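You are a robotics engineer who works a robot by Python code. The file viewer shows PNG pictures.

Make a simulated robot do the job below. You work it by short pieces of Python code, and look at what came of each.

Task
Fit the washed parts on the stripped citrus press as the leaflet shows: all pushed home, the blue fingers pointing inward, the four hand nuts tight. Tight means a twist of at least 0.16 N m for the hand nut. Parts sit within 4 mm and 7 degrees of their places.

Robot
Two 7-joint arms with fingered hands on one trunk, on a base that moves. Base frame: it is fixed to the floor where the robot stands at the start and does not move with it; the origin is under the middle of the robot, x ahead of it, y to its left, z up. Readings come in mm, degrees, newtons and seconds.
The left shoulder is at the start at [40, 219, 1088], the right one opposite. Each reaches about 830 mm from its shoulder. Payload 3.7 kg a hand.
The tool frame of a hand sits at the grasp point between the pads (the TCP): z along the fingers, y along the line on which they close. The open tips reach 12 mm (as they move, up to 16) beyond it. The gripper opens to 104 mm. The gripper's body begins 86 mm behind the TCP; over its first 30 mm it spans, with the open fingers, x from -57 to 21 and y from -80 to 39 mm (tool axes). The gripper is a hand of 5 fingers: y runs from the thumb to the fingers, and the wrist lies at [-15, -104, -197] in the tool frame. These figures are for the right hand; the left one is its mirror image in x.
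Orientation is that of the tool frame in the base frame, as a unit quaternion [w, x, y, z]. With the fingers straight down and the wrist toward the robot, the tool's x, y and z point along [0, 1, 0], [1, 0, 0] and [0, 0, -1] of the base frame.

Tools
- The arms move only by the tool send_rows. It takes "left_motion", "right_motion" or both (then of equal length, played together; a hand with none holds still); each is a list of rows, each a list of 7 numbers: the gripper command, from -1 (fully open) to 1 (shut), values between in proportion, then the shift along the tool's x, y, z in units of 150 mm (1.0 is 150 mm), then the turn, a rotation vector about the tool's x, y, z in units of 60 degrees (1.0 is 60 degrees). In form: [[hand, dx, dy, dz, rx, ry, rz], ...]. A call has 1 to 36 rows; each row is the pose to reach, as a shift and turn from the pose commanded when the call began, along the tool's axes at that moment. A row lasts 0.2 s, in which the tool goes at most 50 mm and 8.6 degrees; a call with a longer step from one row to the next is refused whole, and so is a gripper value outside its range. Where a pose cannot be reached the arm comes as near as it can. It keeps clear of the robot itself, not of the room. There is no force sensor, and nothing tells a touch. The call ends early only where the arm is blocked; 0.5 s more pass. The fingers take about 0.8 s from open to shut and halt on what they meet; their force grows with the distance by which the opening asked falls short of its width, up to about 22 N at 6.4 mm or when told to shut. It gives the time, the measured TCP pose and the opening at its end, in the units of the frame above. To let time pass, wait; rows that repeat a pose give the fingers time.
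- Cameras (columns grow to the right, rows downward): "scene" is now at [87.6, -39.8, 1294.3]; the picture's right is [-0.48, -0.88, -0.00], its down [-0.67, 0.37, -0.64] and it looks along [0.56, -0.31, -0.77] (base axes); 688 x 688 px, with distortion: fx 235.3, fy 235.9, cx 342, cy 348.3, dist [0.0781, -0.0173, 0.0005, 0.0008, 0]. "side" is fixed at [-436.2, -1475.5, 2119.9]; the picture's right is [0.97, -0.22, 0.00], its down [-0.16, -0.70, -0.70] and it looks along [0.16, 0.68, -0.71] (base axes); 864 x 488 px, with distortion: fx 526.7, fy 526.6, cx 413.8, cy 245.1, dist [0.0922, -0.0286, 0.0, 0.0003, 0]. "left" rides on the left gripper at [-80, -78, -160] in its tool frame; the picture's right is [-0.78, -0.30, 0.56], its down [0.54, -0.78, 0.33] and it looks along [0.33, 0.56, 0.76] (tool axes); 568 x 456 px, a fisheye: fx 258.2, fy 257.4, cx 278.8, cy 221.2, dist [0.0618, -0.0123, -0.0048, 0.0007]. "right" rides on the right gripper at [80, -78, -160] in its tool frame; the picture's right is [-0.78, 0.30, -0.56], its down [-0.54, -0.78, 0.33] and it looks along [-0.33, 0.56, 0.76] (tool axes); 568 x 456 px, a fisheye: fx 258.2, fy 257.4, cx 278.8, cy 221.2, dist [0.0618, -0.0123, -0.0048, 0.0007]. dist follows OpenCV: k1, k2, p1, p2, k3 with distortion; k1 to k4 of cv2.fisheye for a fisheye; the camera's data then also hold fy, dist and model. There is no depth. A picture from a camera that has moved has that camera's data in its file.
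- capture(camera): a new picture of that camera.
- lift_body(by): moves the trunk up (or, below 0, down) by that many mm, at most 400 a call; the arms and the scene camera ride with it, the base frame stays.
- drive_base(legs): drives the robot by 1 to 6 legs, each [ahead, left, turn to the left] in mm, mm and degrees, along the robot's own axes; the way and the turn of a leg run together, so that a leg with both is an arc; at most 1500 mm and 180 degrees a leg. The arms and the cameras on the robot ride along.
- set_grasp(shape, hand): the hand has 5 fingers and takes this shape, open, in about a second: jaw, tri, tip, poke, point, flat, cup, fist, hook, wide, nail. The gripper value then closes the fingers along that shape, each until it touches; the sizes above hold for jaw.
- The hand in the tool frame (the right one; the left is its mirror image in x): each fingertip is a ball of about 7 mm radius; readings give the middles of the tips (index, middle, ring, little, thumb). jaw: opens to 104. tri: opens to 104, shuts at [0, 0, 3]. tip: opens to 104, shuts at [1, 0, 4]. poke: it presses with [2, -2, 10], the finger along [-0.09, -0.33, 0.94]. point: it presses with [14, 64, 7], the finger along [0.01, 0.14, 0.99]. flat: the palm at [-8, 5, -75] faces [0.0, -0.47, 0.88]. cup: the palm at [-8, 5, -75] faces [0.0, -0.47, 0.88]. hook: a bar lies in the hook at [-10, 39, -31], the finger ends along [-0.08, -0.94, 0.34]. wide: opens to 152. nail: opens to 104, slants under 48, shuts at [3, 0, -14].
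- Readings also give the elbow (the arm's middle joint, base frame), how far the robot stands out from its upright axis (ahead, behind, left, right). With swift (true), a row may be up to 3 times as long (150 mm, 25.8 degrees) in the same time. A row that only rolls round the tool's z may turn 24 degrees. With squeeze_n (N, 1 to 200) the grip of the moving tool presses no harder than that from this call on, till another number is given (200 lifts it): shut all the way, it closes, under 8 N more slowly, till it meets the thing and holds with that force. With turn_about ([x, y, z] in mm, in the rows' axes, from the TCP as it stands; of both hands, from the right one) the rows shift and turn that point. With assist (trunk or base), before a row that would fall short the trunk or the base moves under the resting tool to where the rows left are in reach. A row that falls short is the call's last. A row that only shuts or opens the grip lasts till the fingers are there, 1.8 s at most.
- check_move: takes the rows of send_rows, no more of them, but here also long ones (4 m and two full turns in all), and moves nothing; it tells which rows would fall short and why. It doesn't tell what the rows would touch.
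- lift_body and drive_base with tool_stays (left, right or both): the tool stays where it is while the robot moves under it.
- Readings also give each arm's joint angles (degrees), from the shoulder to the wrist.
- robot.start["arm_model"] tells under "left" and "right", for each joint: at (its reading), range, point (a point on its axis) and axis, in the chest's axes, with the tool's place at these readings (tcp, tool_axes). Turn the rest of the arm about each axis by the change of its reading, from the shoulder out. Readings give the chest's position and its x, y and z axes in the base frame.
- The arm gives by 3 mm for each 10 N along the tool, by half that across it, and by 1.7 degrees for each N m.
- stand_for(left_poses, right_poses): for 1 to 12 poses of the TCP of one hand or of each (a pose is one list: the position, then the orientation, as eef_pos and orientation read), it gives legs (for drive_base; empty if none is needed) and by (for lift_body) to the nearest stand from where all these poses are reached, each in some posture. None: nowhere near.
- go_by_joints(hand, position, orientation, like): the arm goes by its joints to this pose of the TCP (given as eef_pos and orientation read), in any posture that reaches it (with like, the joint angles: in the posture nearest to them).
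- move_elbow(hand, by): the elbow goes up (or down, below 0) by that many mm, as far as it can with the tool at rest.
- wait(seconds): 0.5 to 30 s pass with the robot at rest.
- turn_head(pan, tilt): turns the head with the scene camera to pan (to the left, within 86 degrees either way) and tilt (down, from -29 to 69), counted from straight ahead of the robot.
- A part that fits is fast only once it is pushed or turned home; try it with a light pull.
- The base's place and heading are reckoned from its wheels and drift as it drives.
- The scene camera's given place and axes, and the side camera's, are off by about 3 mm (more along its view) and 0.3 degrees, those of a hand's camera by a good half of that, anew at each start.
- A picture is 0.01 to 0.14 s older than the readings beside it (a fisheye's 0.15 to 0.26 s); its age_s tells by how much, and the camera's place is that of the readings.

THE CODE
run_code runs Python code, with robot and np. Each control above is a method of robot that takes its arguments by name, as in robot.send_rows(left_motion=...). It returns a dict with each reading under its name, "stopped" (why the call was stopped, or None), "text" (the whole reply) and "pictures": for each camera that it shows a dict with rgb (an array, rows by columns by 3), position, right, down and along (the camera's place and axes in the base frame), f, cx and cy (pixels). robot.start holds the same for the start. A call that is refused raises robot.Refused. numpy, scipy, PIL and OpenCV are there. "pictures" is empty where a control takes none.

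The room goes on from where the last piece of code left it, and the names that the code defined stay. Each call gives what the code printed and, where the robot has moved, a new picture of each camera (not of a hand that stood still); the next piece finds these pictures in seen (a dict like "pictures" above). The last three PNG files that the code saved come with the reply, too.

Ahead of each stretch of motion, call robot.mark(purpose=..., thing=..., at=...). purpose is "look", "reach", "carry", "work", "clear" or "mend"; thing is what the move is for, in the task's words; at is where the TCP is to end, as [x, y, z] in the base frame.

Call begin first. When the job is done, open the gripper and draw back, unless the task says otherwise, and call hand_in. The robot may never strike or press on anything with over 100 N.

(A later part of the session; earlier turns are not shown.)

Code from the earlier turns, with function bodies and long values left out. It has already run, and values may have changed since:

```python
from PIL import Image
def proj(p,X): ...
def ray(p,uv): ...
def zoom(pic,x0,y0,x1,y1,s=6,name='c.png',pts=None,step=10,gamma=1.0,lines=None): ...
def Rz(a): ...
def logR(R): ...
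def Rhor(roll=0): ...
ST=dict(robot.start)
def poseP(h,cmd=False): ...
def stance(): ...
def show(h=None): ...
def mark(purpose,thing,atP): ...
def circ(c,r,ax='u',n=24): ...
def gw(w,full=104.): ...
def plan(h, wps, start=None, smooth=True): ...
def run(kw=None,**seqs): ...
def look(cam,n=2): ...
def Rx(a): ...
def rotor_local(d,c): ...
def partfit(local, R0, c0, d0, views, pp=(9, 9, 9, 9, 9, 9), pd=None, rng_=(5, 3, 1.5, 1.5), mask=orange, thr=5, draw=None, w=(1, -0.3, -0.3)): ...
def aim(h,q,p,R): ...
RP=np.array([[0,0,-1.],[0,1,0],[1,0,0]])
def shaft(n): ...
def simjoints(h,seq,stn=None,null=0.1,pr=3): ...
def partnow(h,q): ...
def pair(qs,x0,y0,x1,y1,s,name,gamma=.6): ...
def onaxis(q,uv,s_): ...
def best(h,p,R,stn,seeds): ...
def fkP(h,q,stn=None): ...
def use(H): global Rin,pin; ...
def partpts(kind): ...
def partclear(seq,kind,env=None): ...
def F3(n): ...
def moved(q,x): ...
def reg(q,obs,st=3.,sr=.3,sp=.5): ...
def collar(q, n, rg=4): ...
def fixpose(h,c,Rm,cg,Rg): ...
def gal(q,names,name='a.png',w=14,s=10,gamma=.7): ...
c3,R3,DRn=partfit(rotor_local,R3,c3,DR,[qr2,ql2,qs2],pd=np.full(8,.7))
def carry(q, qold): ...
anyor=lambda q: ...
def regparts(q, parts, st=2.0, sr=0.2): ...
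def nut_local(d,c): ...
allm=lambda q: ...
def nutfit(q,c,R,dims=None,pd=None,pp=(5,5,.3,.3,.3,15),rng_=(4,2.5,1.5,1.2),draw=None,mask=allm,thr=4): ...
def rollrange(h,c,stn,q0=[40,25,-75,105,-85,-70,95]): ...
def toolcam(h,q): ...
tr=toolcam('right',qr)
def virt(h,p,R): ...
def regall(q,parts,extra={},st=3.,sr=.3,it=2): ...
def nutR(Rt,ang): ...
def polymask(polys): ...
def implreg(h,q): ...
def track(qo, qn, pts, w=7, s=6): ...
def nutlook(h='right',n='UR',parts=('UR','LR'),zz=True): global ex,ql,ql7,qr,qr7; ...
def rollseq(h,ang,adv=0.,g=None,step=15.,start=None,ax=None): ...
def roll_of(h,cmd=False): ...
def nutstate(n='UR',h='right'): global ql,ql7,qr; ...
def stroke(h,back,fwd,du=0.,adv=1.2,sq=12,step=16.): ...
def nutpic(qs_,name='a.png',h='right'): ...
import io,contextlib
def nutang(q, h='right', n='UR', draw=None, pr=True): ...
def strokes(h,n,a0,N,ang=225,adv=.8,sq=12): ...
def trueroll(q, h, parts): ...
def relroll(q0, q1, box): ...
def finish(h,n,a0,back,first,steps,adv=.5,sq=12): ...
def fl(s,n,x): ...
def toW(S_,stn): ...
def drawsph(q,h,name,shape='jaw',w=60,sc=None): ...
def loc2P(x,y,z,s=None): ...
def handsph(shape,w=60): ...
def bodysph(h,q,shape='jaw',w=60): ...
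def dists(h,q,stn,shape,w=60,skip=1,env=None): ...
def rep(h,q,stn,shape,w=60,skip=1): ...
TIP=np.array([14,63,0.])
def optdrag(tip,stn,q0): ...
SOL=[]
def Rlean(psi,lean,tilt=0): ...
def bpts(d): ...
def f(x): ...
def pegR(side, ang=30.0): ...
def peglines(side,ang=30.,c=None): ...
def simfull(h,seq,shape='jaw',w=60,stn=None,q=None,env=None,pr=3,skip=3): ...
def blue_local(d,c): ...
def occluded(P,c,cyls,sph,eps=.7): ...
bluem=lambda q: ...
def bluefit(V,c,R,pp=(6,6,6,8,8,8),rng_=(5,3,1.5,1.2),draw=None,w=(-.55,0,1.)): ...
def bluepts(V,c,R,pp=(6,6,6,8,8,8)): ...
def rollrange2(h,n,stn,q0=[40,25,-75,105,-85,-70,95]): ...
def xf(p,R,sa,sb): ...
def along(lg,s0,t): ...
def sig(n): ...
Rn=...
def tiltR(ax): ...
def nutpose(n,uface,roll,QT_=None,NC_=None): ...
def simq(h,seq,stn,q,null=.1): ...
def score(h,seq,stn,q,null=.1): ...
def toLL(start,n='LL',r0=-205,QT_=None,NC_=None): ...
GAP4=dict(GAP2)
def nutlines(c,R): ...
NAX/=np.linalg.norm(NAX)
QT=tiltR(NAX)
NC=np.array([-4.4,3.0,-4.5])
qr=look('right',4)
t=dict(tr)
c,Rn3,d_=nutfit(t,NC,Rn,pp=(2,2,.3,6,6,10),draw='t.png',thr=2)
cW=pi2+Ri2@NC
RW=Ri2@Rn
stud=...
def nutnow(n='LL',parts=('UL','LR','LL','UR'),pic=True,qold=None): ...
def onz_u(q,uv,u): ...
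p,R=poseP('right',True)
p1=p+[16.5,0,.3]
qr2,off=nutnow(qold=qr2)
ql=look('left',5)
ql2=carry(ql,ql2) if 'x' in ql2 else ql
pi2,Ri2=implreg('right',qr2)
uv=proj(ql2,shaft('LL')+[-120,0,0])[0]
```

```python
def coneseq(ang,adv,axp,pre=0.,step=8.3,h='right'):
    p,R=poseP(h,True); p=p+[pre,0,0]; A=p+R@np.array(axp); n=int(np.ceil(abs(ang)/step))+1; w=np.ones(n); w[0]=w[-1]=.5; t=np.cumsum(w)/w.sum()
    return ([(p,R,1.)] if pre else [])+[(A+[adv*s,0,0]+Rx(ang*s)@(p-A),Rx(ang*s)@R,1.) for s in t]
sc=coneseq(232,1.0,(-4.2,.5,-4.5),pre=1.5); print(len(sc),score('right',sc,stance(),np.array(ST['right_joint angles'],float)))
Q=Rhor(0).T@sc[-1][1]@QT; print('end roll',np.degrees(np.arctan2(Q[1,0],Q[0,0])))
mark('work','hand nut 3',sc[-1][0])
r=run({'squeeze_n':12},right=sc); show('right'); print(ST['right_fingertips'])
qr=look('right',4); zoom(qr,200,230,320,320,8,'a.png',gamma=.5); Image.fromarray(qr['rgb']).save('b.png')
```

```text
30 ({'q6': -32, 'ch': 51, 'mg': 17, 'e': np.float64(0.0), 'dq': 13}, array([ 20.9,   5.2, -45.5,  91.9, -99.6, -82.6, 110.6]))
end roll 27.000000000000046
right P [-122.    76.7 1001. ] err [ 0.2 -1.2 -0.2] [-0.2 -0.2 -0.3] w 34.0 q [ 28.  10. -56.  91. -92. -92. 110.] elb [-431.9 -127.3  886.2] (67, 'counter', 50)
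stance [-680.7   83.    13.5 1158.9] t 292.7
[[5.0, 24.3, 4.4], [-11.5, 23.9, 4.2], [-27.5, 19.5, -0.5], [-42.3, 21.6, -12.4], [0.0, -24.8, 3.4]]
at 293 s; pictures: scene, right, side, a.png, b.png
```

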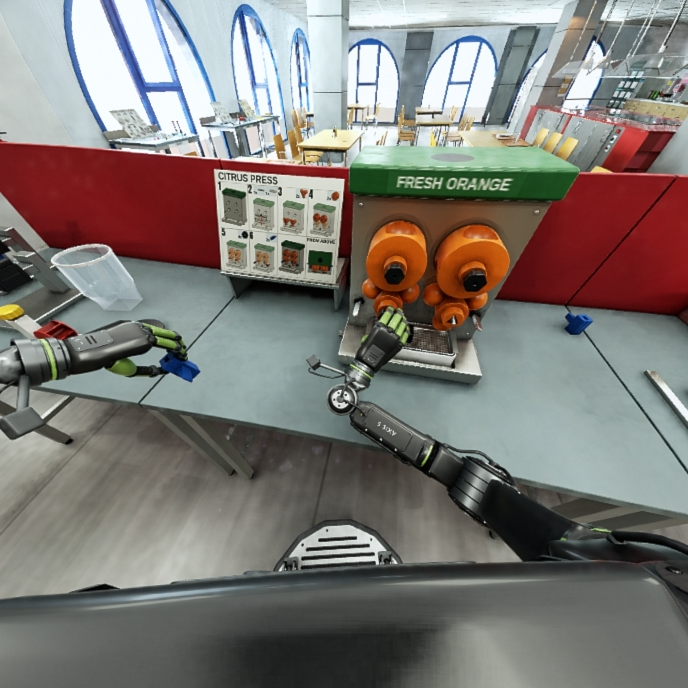

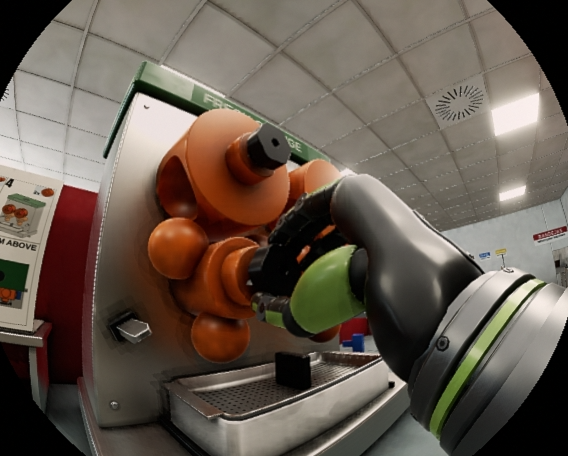

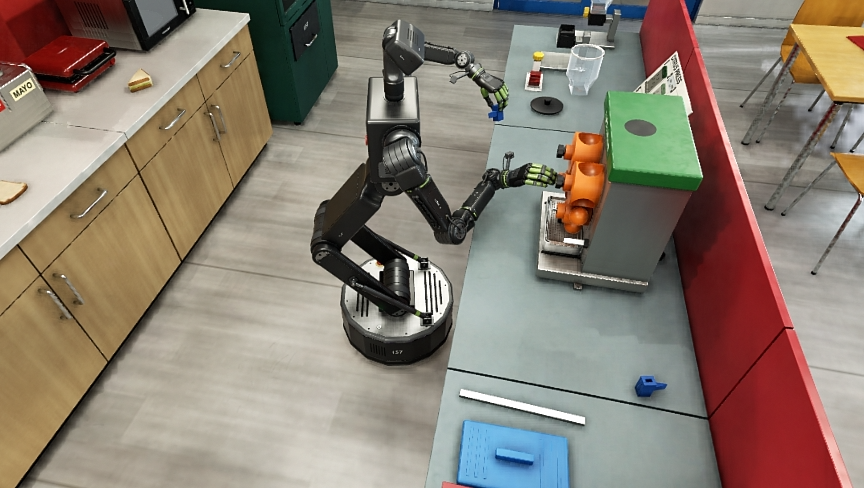

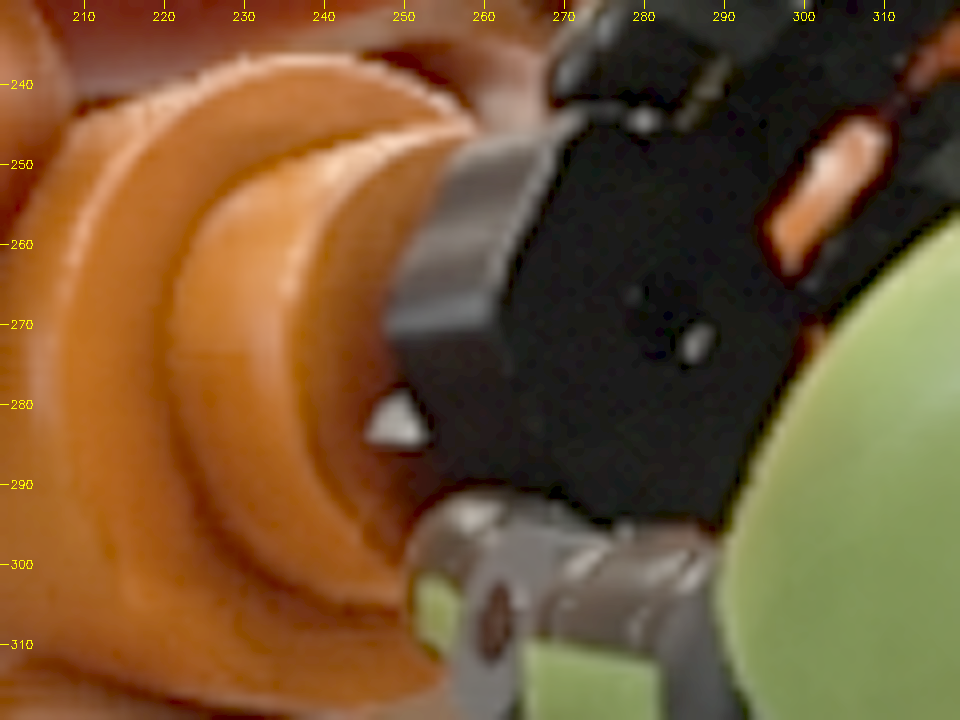

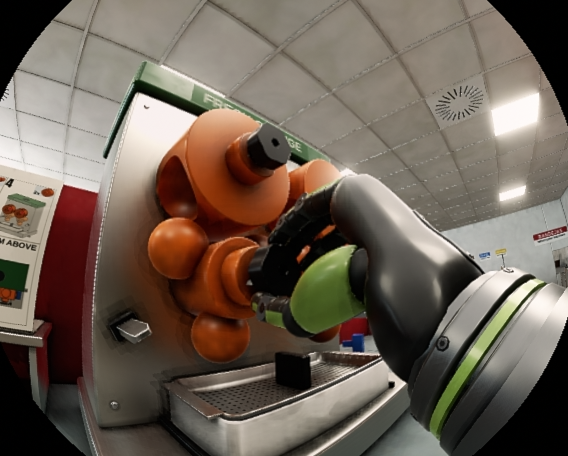

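```python
def fitpair(q,n='LL'):
    t=dict(tr); t['rgb']=q['rgb']
    with contextlib.redirect_stdout(io.StringIO()):
        qq=moved(q,np.array([1,4,1,0,0,0.])); hc,Rm,_=partfit(rotor_local,RP,shaft(n)+[-103,0,0],DRn,[qq],pp=(5,5,5,.5,.5,2),mask=anyor,thr=3)
    pi2,Ri2=implreg('right',qq); hub=Ri2.T@(hc-pi2); axl=Ri2.T@np.array([-1.,0,0]); out=[]
    for dz in(24,26,28):
        with contextlib.redirect_stdout(io.StringIO()):
            c,R_,_=nutfit(t,hub+axl*dz,Rn,pp=(.3,.3,5,1,1,10),thr=2)
        out.append(round(float((c-hub)@axl),1))
    print('hub in tool',hub,'face before hub',out,'nut uv',proj(t,c)[0],'hub uv',proj(t,hub)[0])
qa=qr; fitpair(qa)
p,R=poseP('right',True); r=run(right=[(p+[-2.5,0,0],R,1.),(p+[-5.5,0,0],R,1.)]); show('right'); print(ST['right_fingertips'])
qb=look('right',4); fitpair(qb); nutpic([qa,qb])
```

```text
hub in tool [ 0.6  0.5 18.7] face before hub [26.3, 26.0, 25.9] nut uv [282.2 270.1] hub uv [259.  274.5]
right P [-122.5   75.9 1000.6] err [ 5.2 -2.1 -0.6] [-0.3 -0.  -0.3] w 34.0 q [ 27.  10. -56.  92. -92. -92. 110.] elb [-432.7 -128.   887.7] (67, 'counter', 51)
stance [-678.8   82.2   13.5 1159.1] t 293.3
[[5.0, 24.3, 4.4], [-11.5, 23.9, 4.2], [-27.5, 19.5, -0.5], [-42.3, 21.6, -12.4], [1.5, -24.7, 3.3]]
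hub in tool [ 0.5  0.4 18.3] face before hub [24.4, 24.0, 23.5] nut uv [281.4 269.7] hub uv [259.3 274.5]
at 293 s; pictures: scene, side, a.png
```

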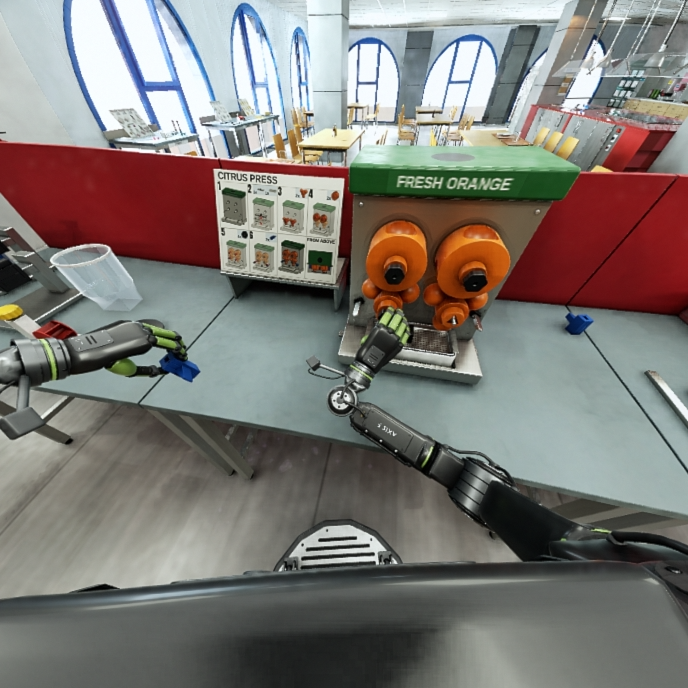

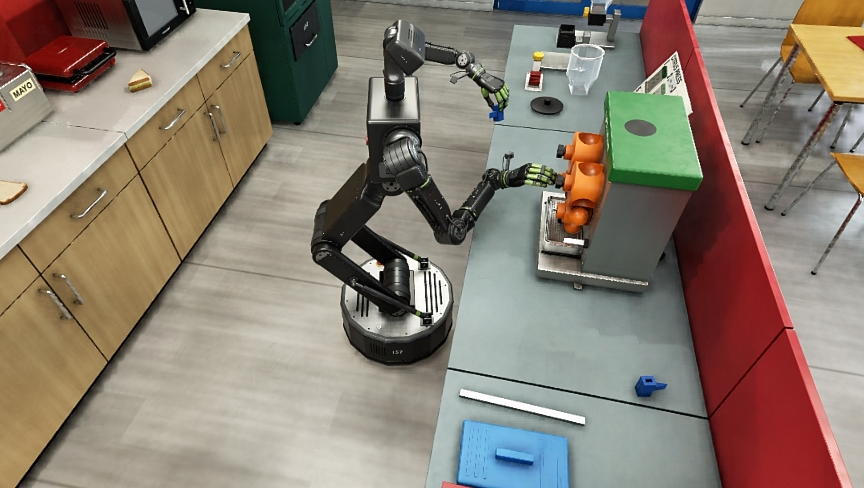

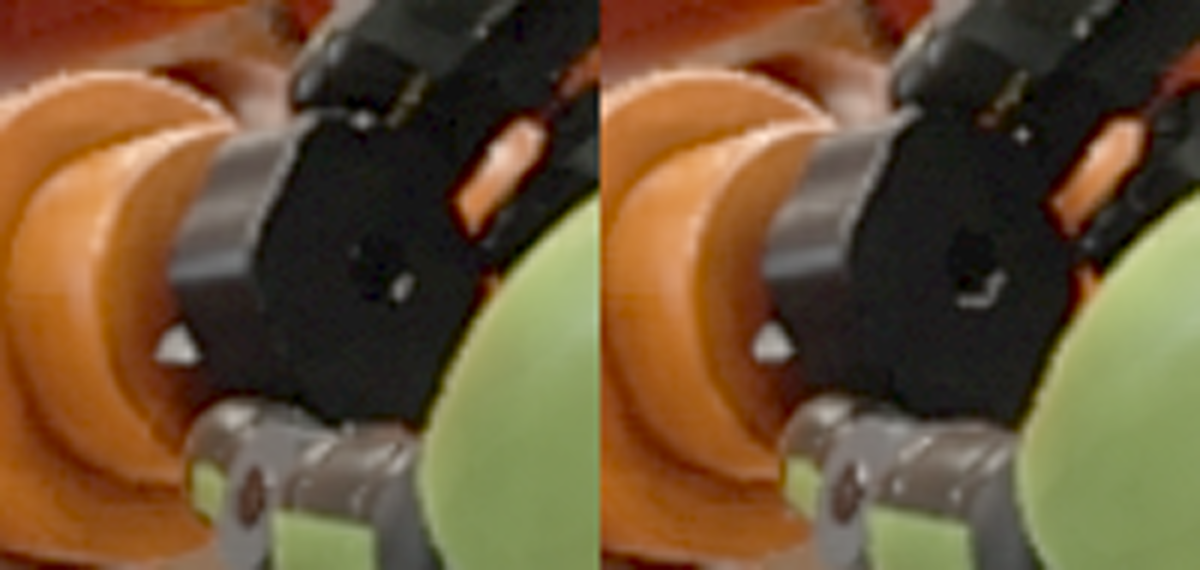

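```python
pm,Rm_=poseP('right'); pc,Rc=poseP('right',True)
A=pm+Rm_@np.array([-3.2,-1.4,-4.5]); print('axis',A-shaft('LL'),'cmd axis',pc+Rc@np.array([-4.2,.5,-4.5])-shaft('LL'))
A[1]+=.5
Ra=Rhor(25); pa=A-Ra@np.array([-2.6,-1.3,-6.5]); print(pa,pc)
go=gw(60); p1=pc+[4,0,0]
s=[(p1,Rc,1.),(p1,Rc,go)]+plan('right',[(pa,Ra,go,10,6)],start=(p1,Rc,go),smooth=False)
b=rollseq('right',-225,g=go,step=20.,start=(pa,Ra)); s+=b+[b[-1],(b[-1][0],b[-1][1],1.0)]
s+=rollseq('right',225,adv=.8,g=1.0,step=17,start=b[-1]); print(len(s),score('right',s,stance(),np.array(ST['right_joint angles'],float)))
simfull('right',s,w=60,env={k:v for k,v in GAP4.items() if k!='LL'},pr=4)
```

```text
axis [-127.4   -3.9   -1.2] cmd axis [-132.9   -3.5    0.6]
[-120.9   76.8 1000.5] [-127.7   78.  1001.2]
34 ({'q6': -39, 'ch': 63, 'mg': 11, 'e': np.float64(0.0), 'dq': 28}, array([ 19.3,  12.5, -47.1,  95.6, -99.1, -75.8, 118.1]))
   0 [-124, 78, 1001] [26, 9, -53, 92, -93, -90, 110] 0.0 chest 63 [('rot', 30, 50), ('drums', 31, 50)]
   4 [-121, 77, 1000] [22, 18, -53, 97, -96, -76, 111] 0.0 chest 91 [('rot', 27, 50), ('drums', 28, 50)]
   8 [-121, 77, 997] [27, 44, -56, 117, -67, -40, 41] 0.0 chest 167 [('rot', 27, 50), ('UL', 30, 49)]
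   12 [-121, 74, 995] [70, 47, -85, 126, 11, -66, -50] 0.0 chest 178 [('rot', 27, 51), ('drums', 36, 52)]
   16 [-121, 72, 998] [91, 24, -104, 113, 36, -104, -87] 0.0 chest 153 [('rot', 27, 51), ('drums', 31, 52)]
   20 [-121, 72, 997] [90, 33, -102, 120, 32, -90, -72] 0.0 chest 164 [('rot', 27, 50), ('drums', 30, 52)]
   24 [-121, 75, 995] [61, 52, -82, 126, -7, -53, -26] 0.0 chest 180 [('rot', 27, 50), ('drums', 44, 52)]
   28 [-120, 78, 997] [21, 38, -50, 114, -80, -41, 57] 0.0 chest 154 [('rot', 27, 51), ('UL', 27, 45)]
   32 [-120, 77, 1000] [19, 15, -48, 97, -100, -73, 113] 0.0 chest 80 [('rot', 27, 50), ('drums', 28, 50)]
   33 [-120, 77, 1000] [19, 12, -47, 96, -99, -76, 118] 0.0 chest 70 [('rot', 27, 50), ('drums', 28, 50)]
at 293 s; pictures: none, as the robot has not moved
```

```python
r=run({'squeeze_n':12},right=s); show('right'); print('lag',round(roll_of('right')-roll_of('right',True),2),ST['right_fingertips'])
q=look('right',3); hub,dz,a0=nutang(q,'right','LL',draw='a.png')
```

```text
right P [-118.1   73.9 1001.6] err [ 2.  -2.9  1.1] [-0.3 -0.2  0.2] w 30.9 q [ 26.  18. -57.  95. -91. -84. 117.] elb [-431.4 -165.6  888.2] (91, 'counter', 38)
stance [-679.1   82.5   13.5 1158.3] t 302.8
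lag -0.27 [[5.0, 23.3, 4.4], [-11.4, 23.1, 5.5], [-26.7, 16.0, 1.3], [-43.8, 18.1, -11.7], [0.9, -26.7, 2.6]]
hub in tool [-2.7 -1.1 13.8] nut face before hub 23.75 lobe at 24 score 3.86
at 303 s; pictures: scene, right, side, a.png
```

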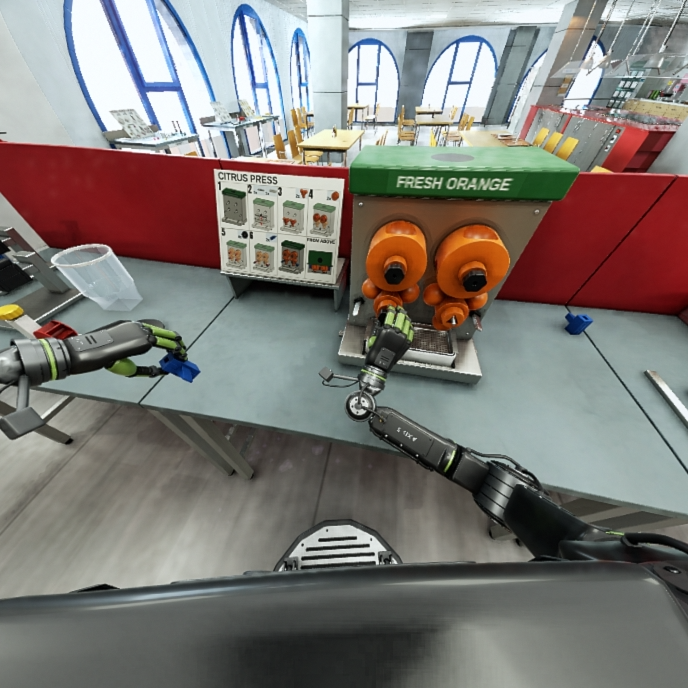

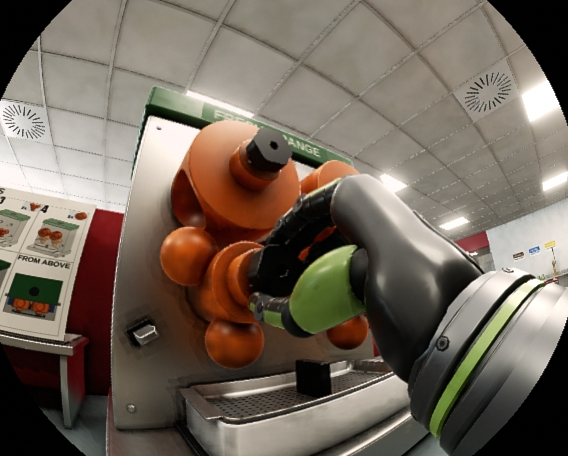

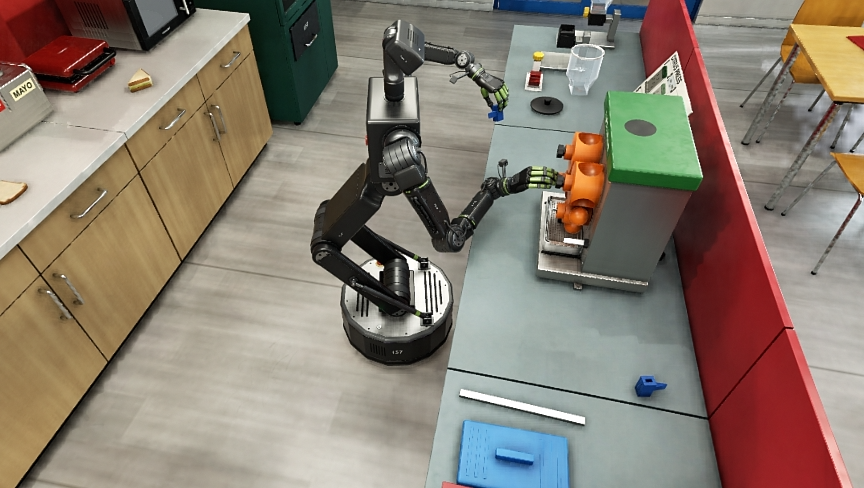

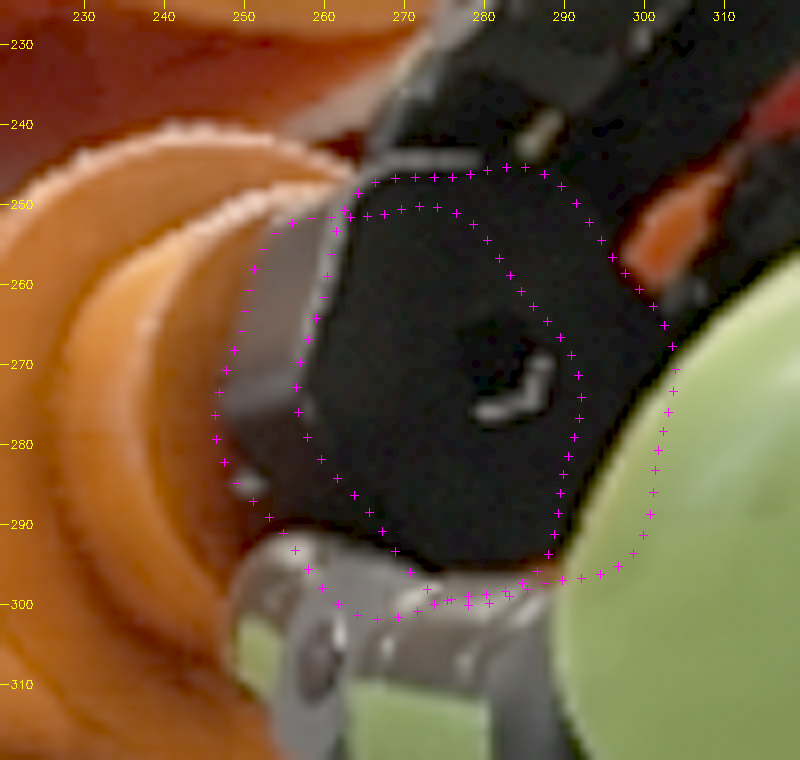

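```python
def stroke2(h,back,fwd,d=(0,0,0),adv=.5,sq=12,step=18.):
    p,R=poseP(h,True); go=gw(60); s=[(p,R,go)]; p=p+np.array(d,float)
    b=rollseq(h,-back,g=go,step=20.,start=(p,R)); s+=b+[b[-1],(b[-1][0],b[-1][1],1.0)]
    s+=rollseq(h,fwd,adv=adv,g=1.0,step=step,start=b[-1])
    r=run({'squeeze_n':sq},**{h:s}); show(h); print('roll lag',round(roll_of(h)-roll_of(h,True),2),ST[h+'_fingertips']); return r
QQ=[q]
for i in range(2):
    r=stroke2('right',225,225,d=(-2.2,-1.3,.3) if i==0 else (0,0,0),adv=.6)
    q=look('right',3); QQ.append(q); hub,dz,a=nutang(q,'right','LL'); dev=(a-a0-225+30)%60-30; print('  slip',dev); a0=a
    if r.get('stopped') or abs(dev)>9: break
nutpic(QQ)
```

```text
Traceback (most recent call last):
  File "code184", line 9, in <module>
    r=stroke2('right',225,225,d=(-2.2,-1.3,.3) if i==0 else (0,0,0),adv=.6)
  File "code184", line 6, in stroke2
    r=run({'squeeze_n':sq},**{h:s}); show(h); print('roll lag',round(roll_of(h)-roll_of(h,True),2),ST[h+'_fingertips']); return r
  File "code16", line 33, in run
    r=upd(robot.send_rows(**{h+'_motion':torows(h,s) for h,s in part.items()},**(kw or{})))
          ~~~~~~~~~~~~~~~^^^^^^^^^^^^^^^^^^^^^^^^^^^^^^^^^^^^^^^^^^^^^^^^^^^^^^^^^^^^^^^^^
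Refused: row 2 steps farther than a row can; nothing moved
at 303 s; pictures: scene, side
```

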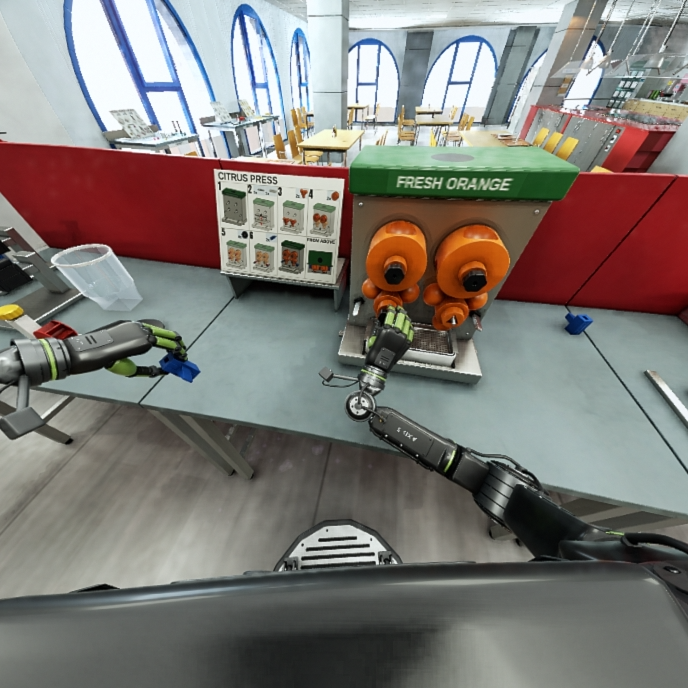

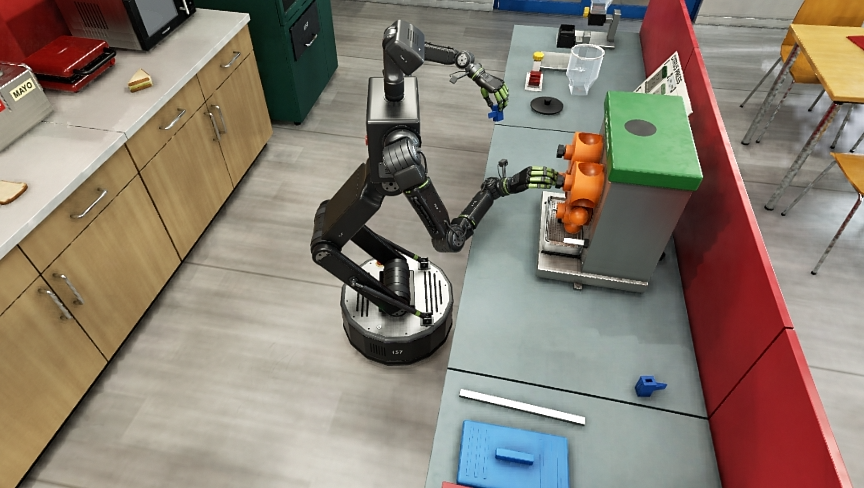

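```python
def stroke2(h,back,fwd,d=(0,0,0),adv=.5,sq=12,step=18.):
    p,R=poseP(h,True); go=gw(60); s=[(p,R,go)]; p=p+np.array(d,float)
    if np.abs(d).max()>0:
        a=rollseq(h,-7,g=go,step=20.,start=(p,R))[-1]; s.append(a); p,R=a[:2]; back=back-7
    b=rollseq(h,-back,g=go,step=20.,start=(p,R)); s+=b+[b[-1],(b[-1][0],b[-1][1],1.0)]
    s+=rollseq(h,fwd,adv=adv,g=1.0,step=step,start=b[-1])
    r=run({'squeeze_n':sq},**{h:s}); show(h); print('roll lag',round(roll_of(h)-roll_of(h,True),2),ST[h+'_fingertips']); return r
QQ=[q]
for i in range(2):
    r=stroke2('right',225,225,d=(-2.2,-1.3,.3) if i==0 else (0,0,0),adv=.6)
    q=look('right',3); QQ.append(q); hub,dz,a=nutang(q,'right','LL'); dev=(a-a0-225+30)%60-30; print('  slip',dev); a0=a
    if r.get('stopped') or abs(dev)>9: break
nutpic(QQ)
```

```text
right P [-122.    75.2 1001.1] err [-0.2 -0.3  0.3] [-0.3 -0.2  0.1] w 32.8 q [ 25.  17. -55.  96. -93. -83. 117.] elb [-433.9 -166.   883.6] (86, 'counter', 38)
stance [-679.1   82.4   13.5 1157.9] t 311.6
roll lag -0.25 [[6.3, 23.6, 4.3], [-12.4, 23.3, 3.3], [-27.3, 16.5, 0.1], [-43.8, 18.1, -11.7], [1.4, -25.9, 3.4]]
hub in tool [-3.5 -0.5 15.6] nut face before hub 23.25 lobe at 8 score 4.14
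  slip -1
right P [-120.    74.8 1001.9] err [ 1.1 -0.7  1.1] [ 0.3 -0.3  0.2] w 30.9 q [ 24.  16. -53.  96. -94. -81. 118.] elb [-437.5 -163.7  883.1] (84, 'counter', 40)
stance [-680.1   82.9   13.5 1159.7] t 320.3
roll lag 0.26 [[5.6, 21.6, 4.8], [-11.5, 22.5, 3.9], [-27.3, 16.5, 0.1], [-42.3, 17.1, -12.1], [0.9, -27.1, 2.8]]
hub in tool [-3.5 -0.7 17.5] nut face before hub 24.75 lobe at 52 score 4.04
  slip -1
at 320 s; pictures: scene, side, a.png
```

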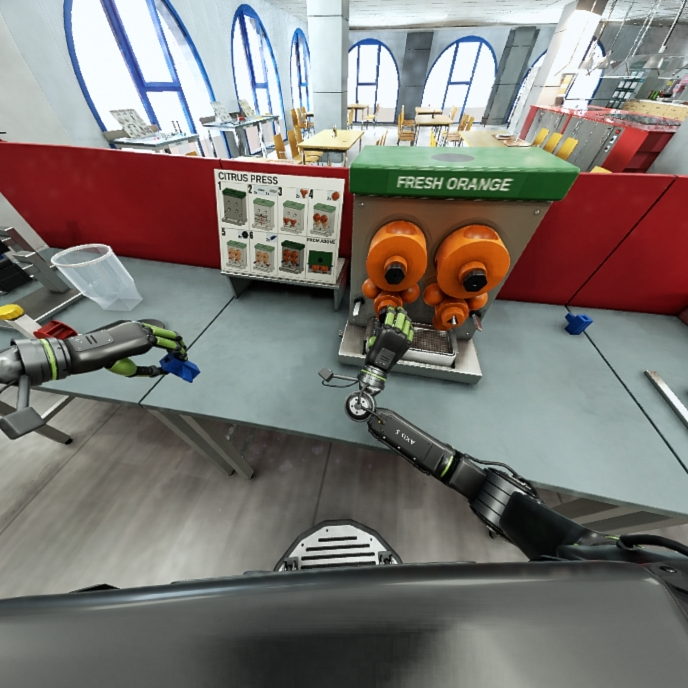

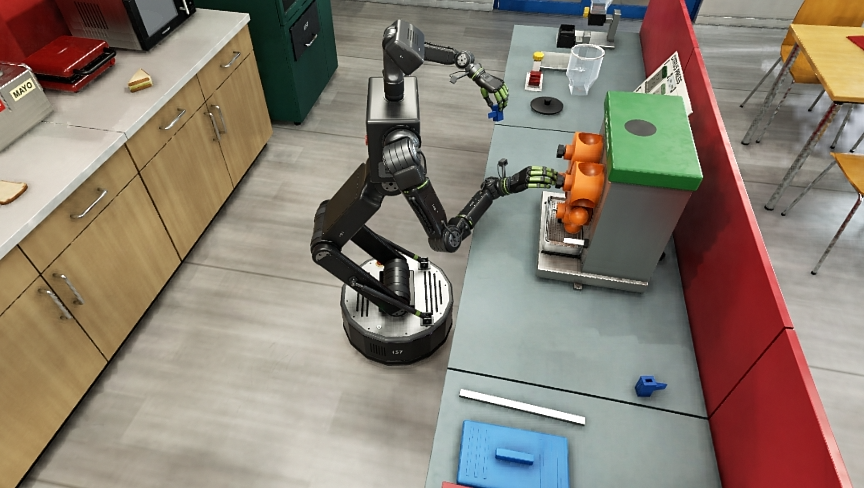

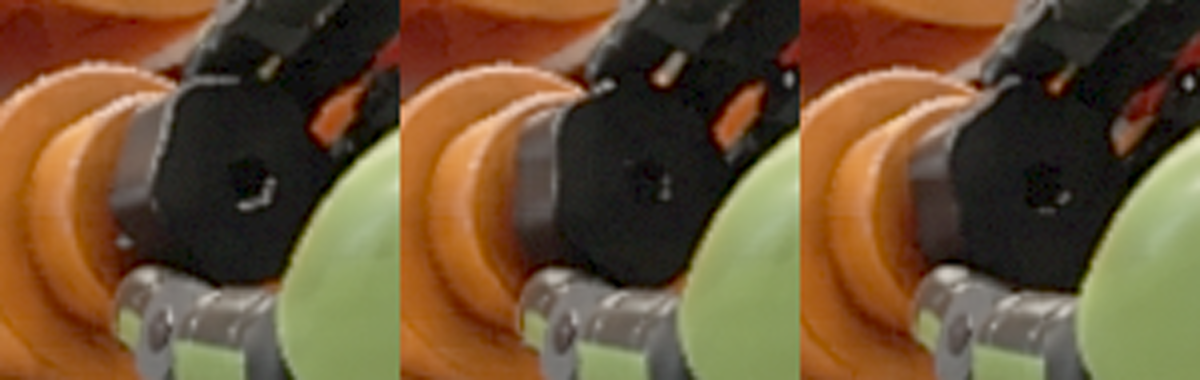

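```python
r=stroke2('right',225,225,adv=.6)
q=look('right',3); QQ.append(q); hub,dz,a=nutang(q,'right','LL'); dev=(a-a0-225+30)%60-30; print('  slip',dev); a0=a
nutpic(QQ[-2:])
```

```text
right P [-120.    83.2 1005.7] err [0.5 7.7 4.9] [-0.9 -0.8  0.7] w 29.6 q [ 23.  15. -52.  96. -96. -79. 118.] elb [-443.1 -156.9  877.8] (81, 'counter', 43)
stance [-680.7   85.6   13.5 1159.8] t 329.0
roll lag -0.88 [[7.0, 16.0, 2.3], [-11.1, 22.8, 4.9], [-28.1, 16.3, 1.0], [-43.5, 16.1, -12.1], [3.9, -22.3, 2.2]]
hub in tool [-12.1  -1.   16.9] nut face before hub 23.25 lobe at 56 score 3.66
  slip 19
at 329 s; pictures: scene, right, side, a.png
```

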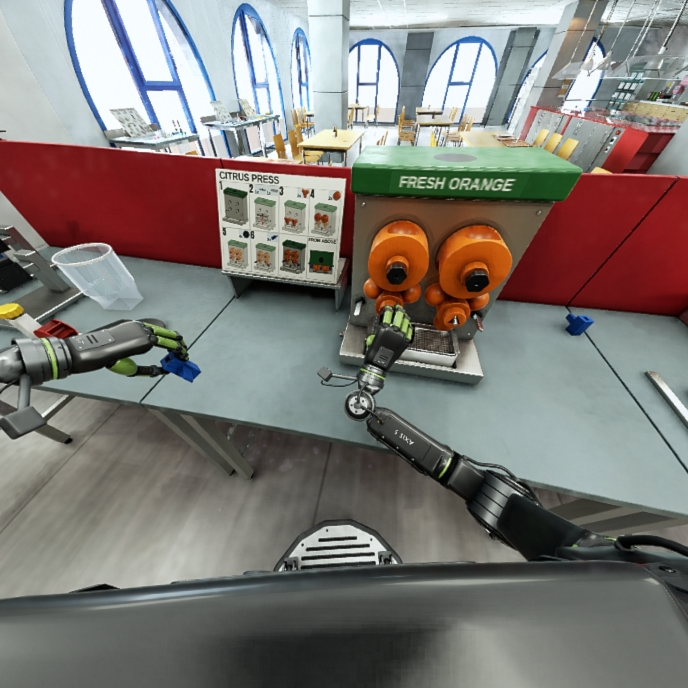

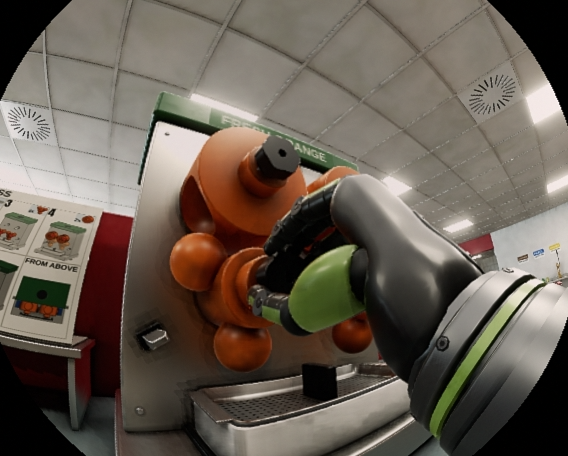

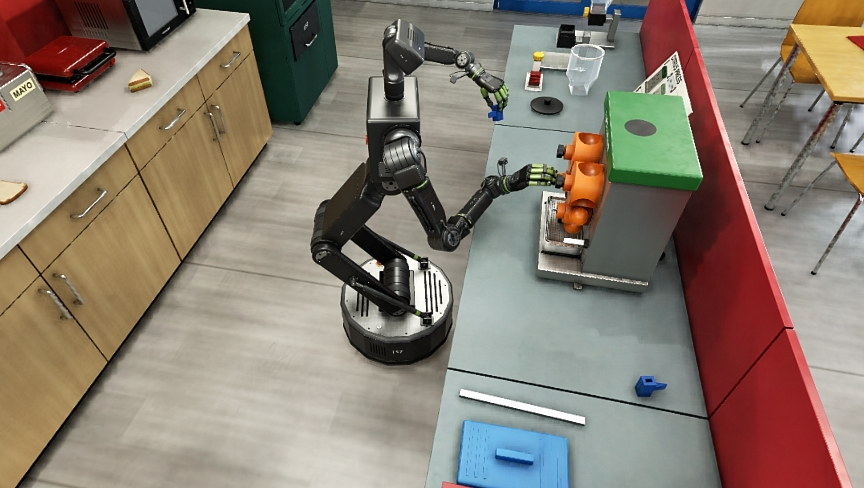

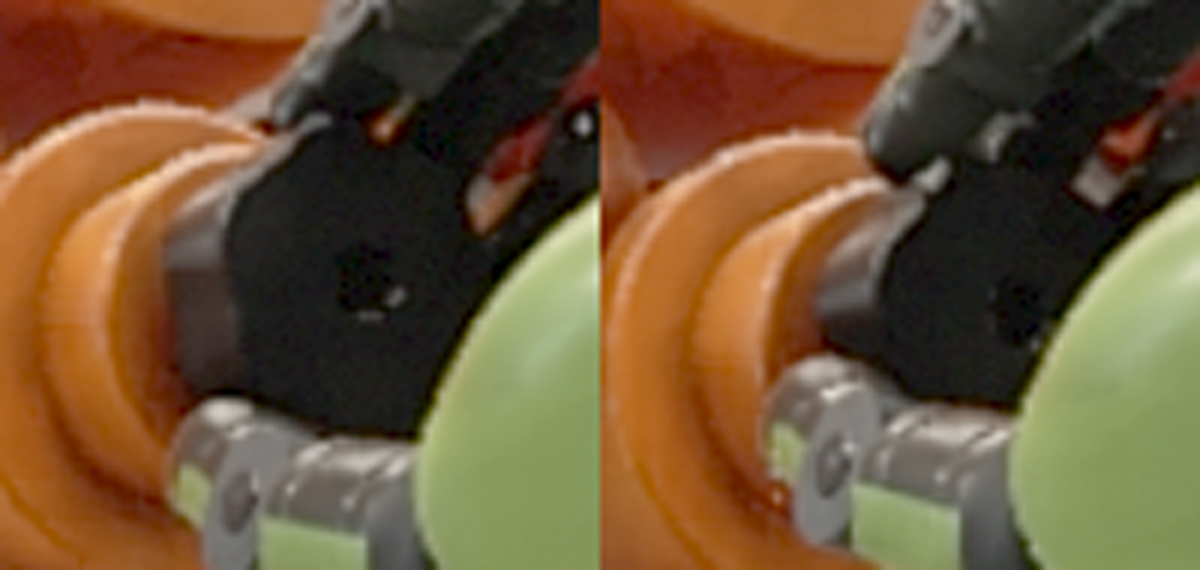

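```python
p,R=poseP('right',True)
mark('clear','hand nut 3',p+[-55,-10,0])
s=[(p,R,gw(62))]+plan('right',[(p+[-55,-6,3],R@Rz(-15),None,18)],start=(p,R,gw(62)))
r=run(right=s); show('right')
qr=look('right',4); qr2=regall(qr,['UL','LL'],it=2,extra={})
zoom(qr2,180,190,320,320,7,'a.png',lines=nutlines(shaft('LL')+[-125,0,0],RP)[:2],gamma=.5)
ql=look('left',5); ql2=regall(ql,['UL','LL'],it=1)
uv=proj(ql2,shaft('LL')+[-120,0,0])[0]; zoom(ql2,uv[0]-60,uv[1]-45,uv[0]+40,uv[1]+35,9,'b.png',gamma=.6,step=10,lines=nutlines(shaft('LL')+[-125,0,0],RP)[::2]+nutlines(shaft('UL')+[-125,0,0],RP)[::2])
```

```text
right P [-174.5   69.2 1003.2] err [ 1.1 -0.3 -0.6] [-0.2  0.2  0. ] w 61.1 q [ 17.  23. -56. 108. -98. -77. 102.] elb [-467.7 -206.8  875. ] (96, 'counter', 39)
stance [-680.2   83.7   13.5 1158.9] t 332.0
reg [4.1 0.1 2.6] [-0.6, 0.12, 0.04] res [[-3.4, 0.1], [0.6, -0.1]]
reg [3.1 1.  1.5] [-0.77, 0.13, 0.07] res [[-2.5, 0.0], [0.5, -0.1]]
reg [-0.6  1.6 -0.7] [0.04, 0.08, 0.06] res [[-0.4, -0.2], [0.4, 0.3]]
at 332 s; pictures: scene, right, side, a.png, b.png
```

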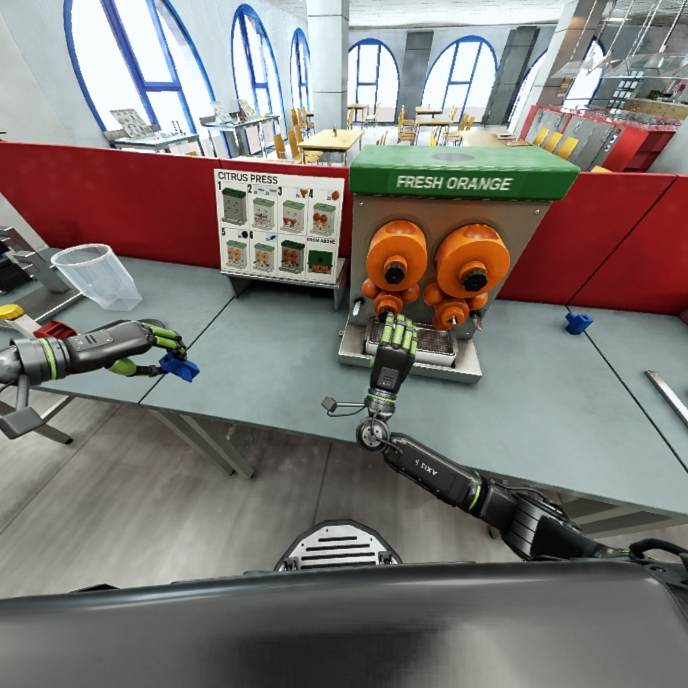

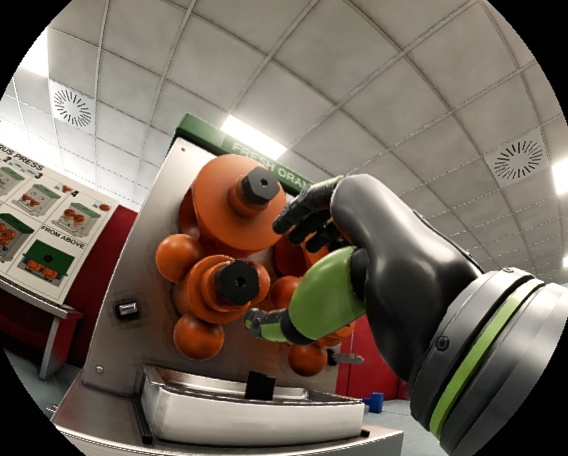

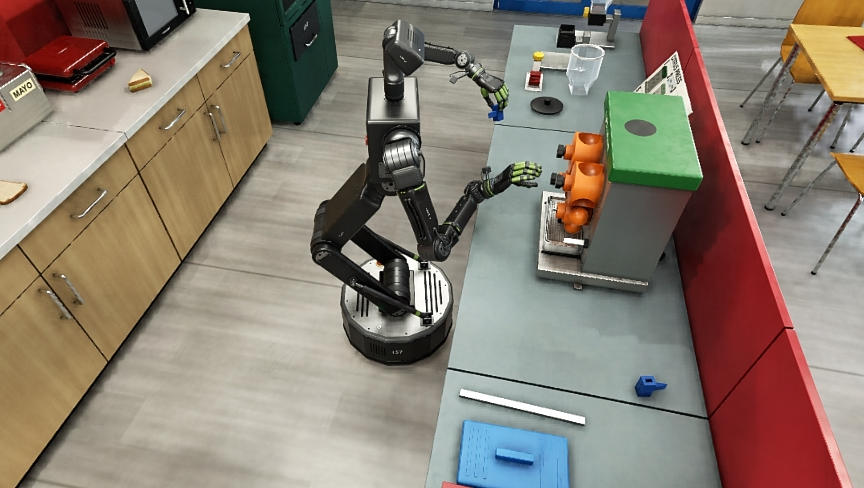

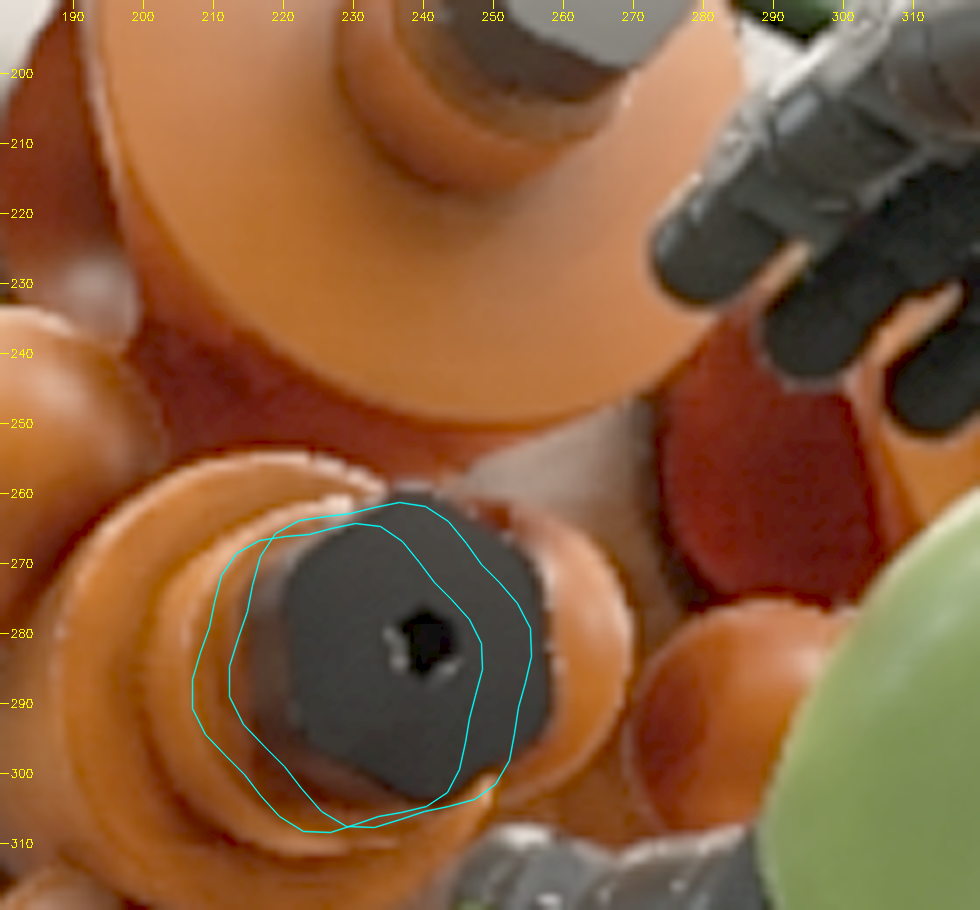

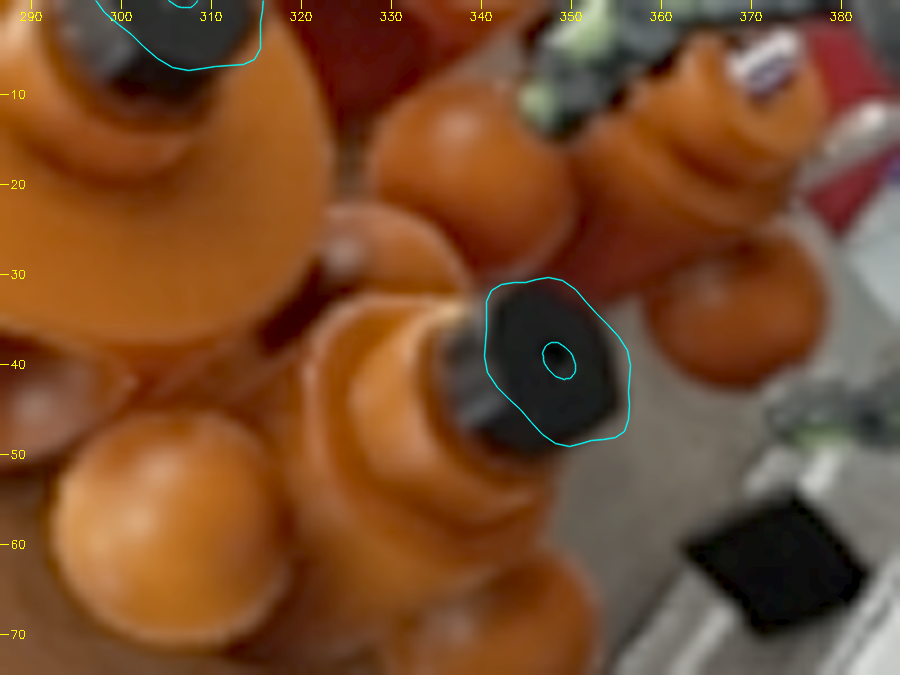

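```python
for n in('LL','LR'):
    c,Rm,_=partfit(rotor_local,RP,shaft(n)+[-103,0,0],DRn,[ql2],pp=(2,2,2,.5,.5,8),mask=anyor,thr=3); print(n,c-shaft(n),np.degrees(logR(RP.T@Rm)))
qq=reg(qr,{tuple(shaft('LL')+[-125,0,0]):(240,281.3),tuple(shaft('UL')+[-125,0,0]):(263.5,182.7)})
zoom(qq,220,155,300,225,12,'a.png',gamma=.55,step=5)
zoom(qq,220,155,300,225,12,'b.png',gamma=.55,step=5,lines=[circ(shaft('UL')+[-103.5,0,0],r_,'u',36) for r_ in(12,16,22)]+[circ(shaft('UL')+[-110,0,0],20,'u',36)])
print(SOL if len(str(SOL))<3000 else str(SOL)[:3000]); print(TIP)
```

```text
part c [-100.6   76.1  999.7] axis [-1.0, -0.0, 0.004] x [0.004, -0.0, 1.0] dims [23.5 21.2 36.  99.5 52.3 61.4 28.1 16.5] n 161 med 0.25
LL [-100.6   -2.2    0.3] [ 0.   0.2 -0. ]
part c [-102.2  -77.1  999.7] axis [-0.992, 0.092, -0.089] x [-0.077, 0.129, 0.989] dims [23.5 21.2 36.  99.5 52.3 61.4 28.1 16.5] n 138 med 0.5
LR [-102.2    1.2    0.3] [-5.6 -4.8  7.2]
reg [ 0.1  7.1 -2.5] [-0.02, 0.03, 0.11] res [[-0.1, 0.1], [0.0, -0.1]]
[(np.float64(8.035639811811397), array([ 38.9,  24.2, -24.2,  47.8, 108.2, -46.6, -84.1])), (np.float64(8.03563981452875), array([ 42.5,  29.3, -40.3,  47.8, -54.5,  40.7,  91.6])), (np.float64(8.035639812610242), array([ 38.7,  23.7, -22.8,  47.8, 106.8, -47.1, -83.9])), (np.float64(8.03563981410781), array([ 39. ,  24.5, -25.1,  47.8, 109.1, -46.2, -84.3])), (np.float64(13.41641852048326), array([ 66.3,  32.4, -81.5,  41.8, 136.6, -54.7,  18.3])), (np.float64(13.282589004448923), array([  62.5,   31.8,  -71.3,   41.7,  -52.1,   57. , -160. ])), (np.float64(13.274408679983498), array([ 63.1,  32. , -73. ,  41.8, 129.2, -56.5,  19.9])), (np.float64(13.402471718276159), array([ 66.7,  32.5, -82.4,  42. , 137.1, -54.6,  18.5])), (np.float64(-17.446646709753267), array([ 49.6,  34.2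, -48.6,  64.8,  97.5, -48.4, 120.7])), (np.float64(-17.44664670567905), array([ 52.6,  36.1, -55.7,  64.8, -76.7,  45. , -60.2])), (np.float64(-17.446646704141923), array([ 48.9,  33.6, -46.8,  64.8,  96. , -49.4, 120.9])), (np.float64(20.480709564882687), array([  42.9,   21.8,  -18.2,   49.6,   94.8,  -56.1, -160. ])), (np.float64(20.4807095616368), array([ 48.8,  30.6, -44.3,  49.6, -59.4,  45.6,  15.7])), (np.float64(20.480709565970123), array([  42.9,   21.8,  -18.2,   49.6,   94.8,  -56.1, -160. ]))]
[14. 63.  0.]
at 332 s; pictures: a.png, b.png
```

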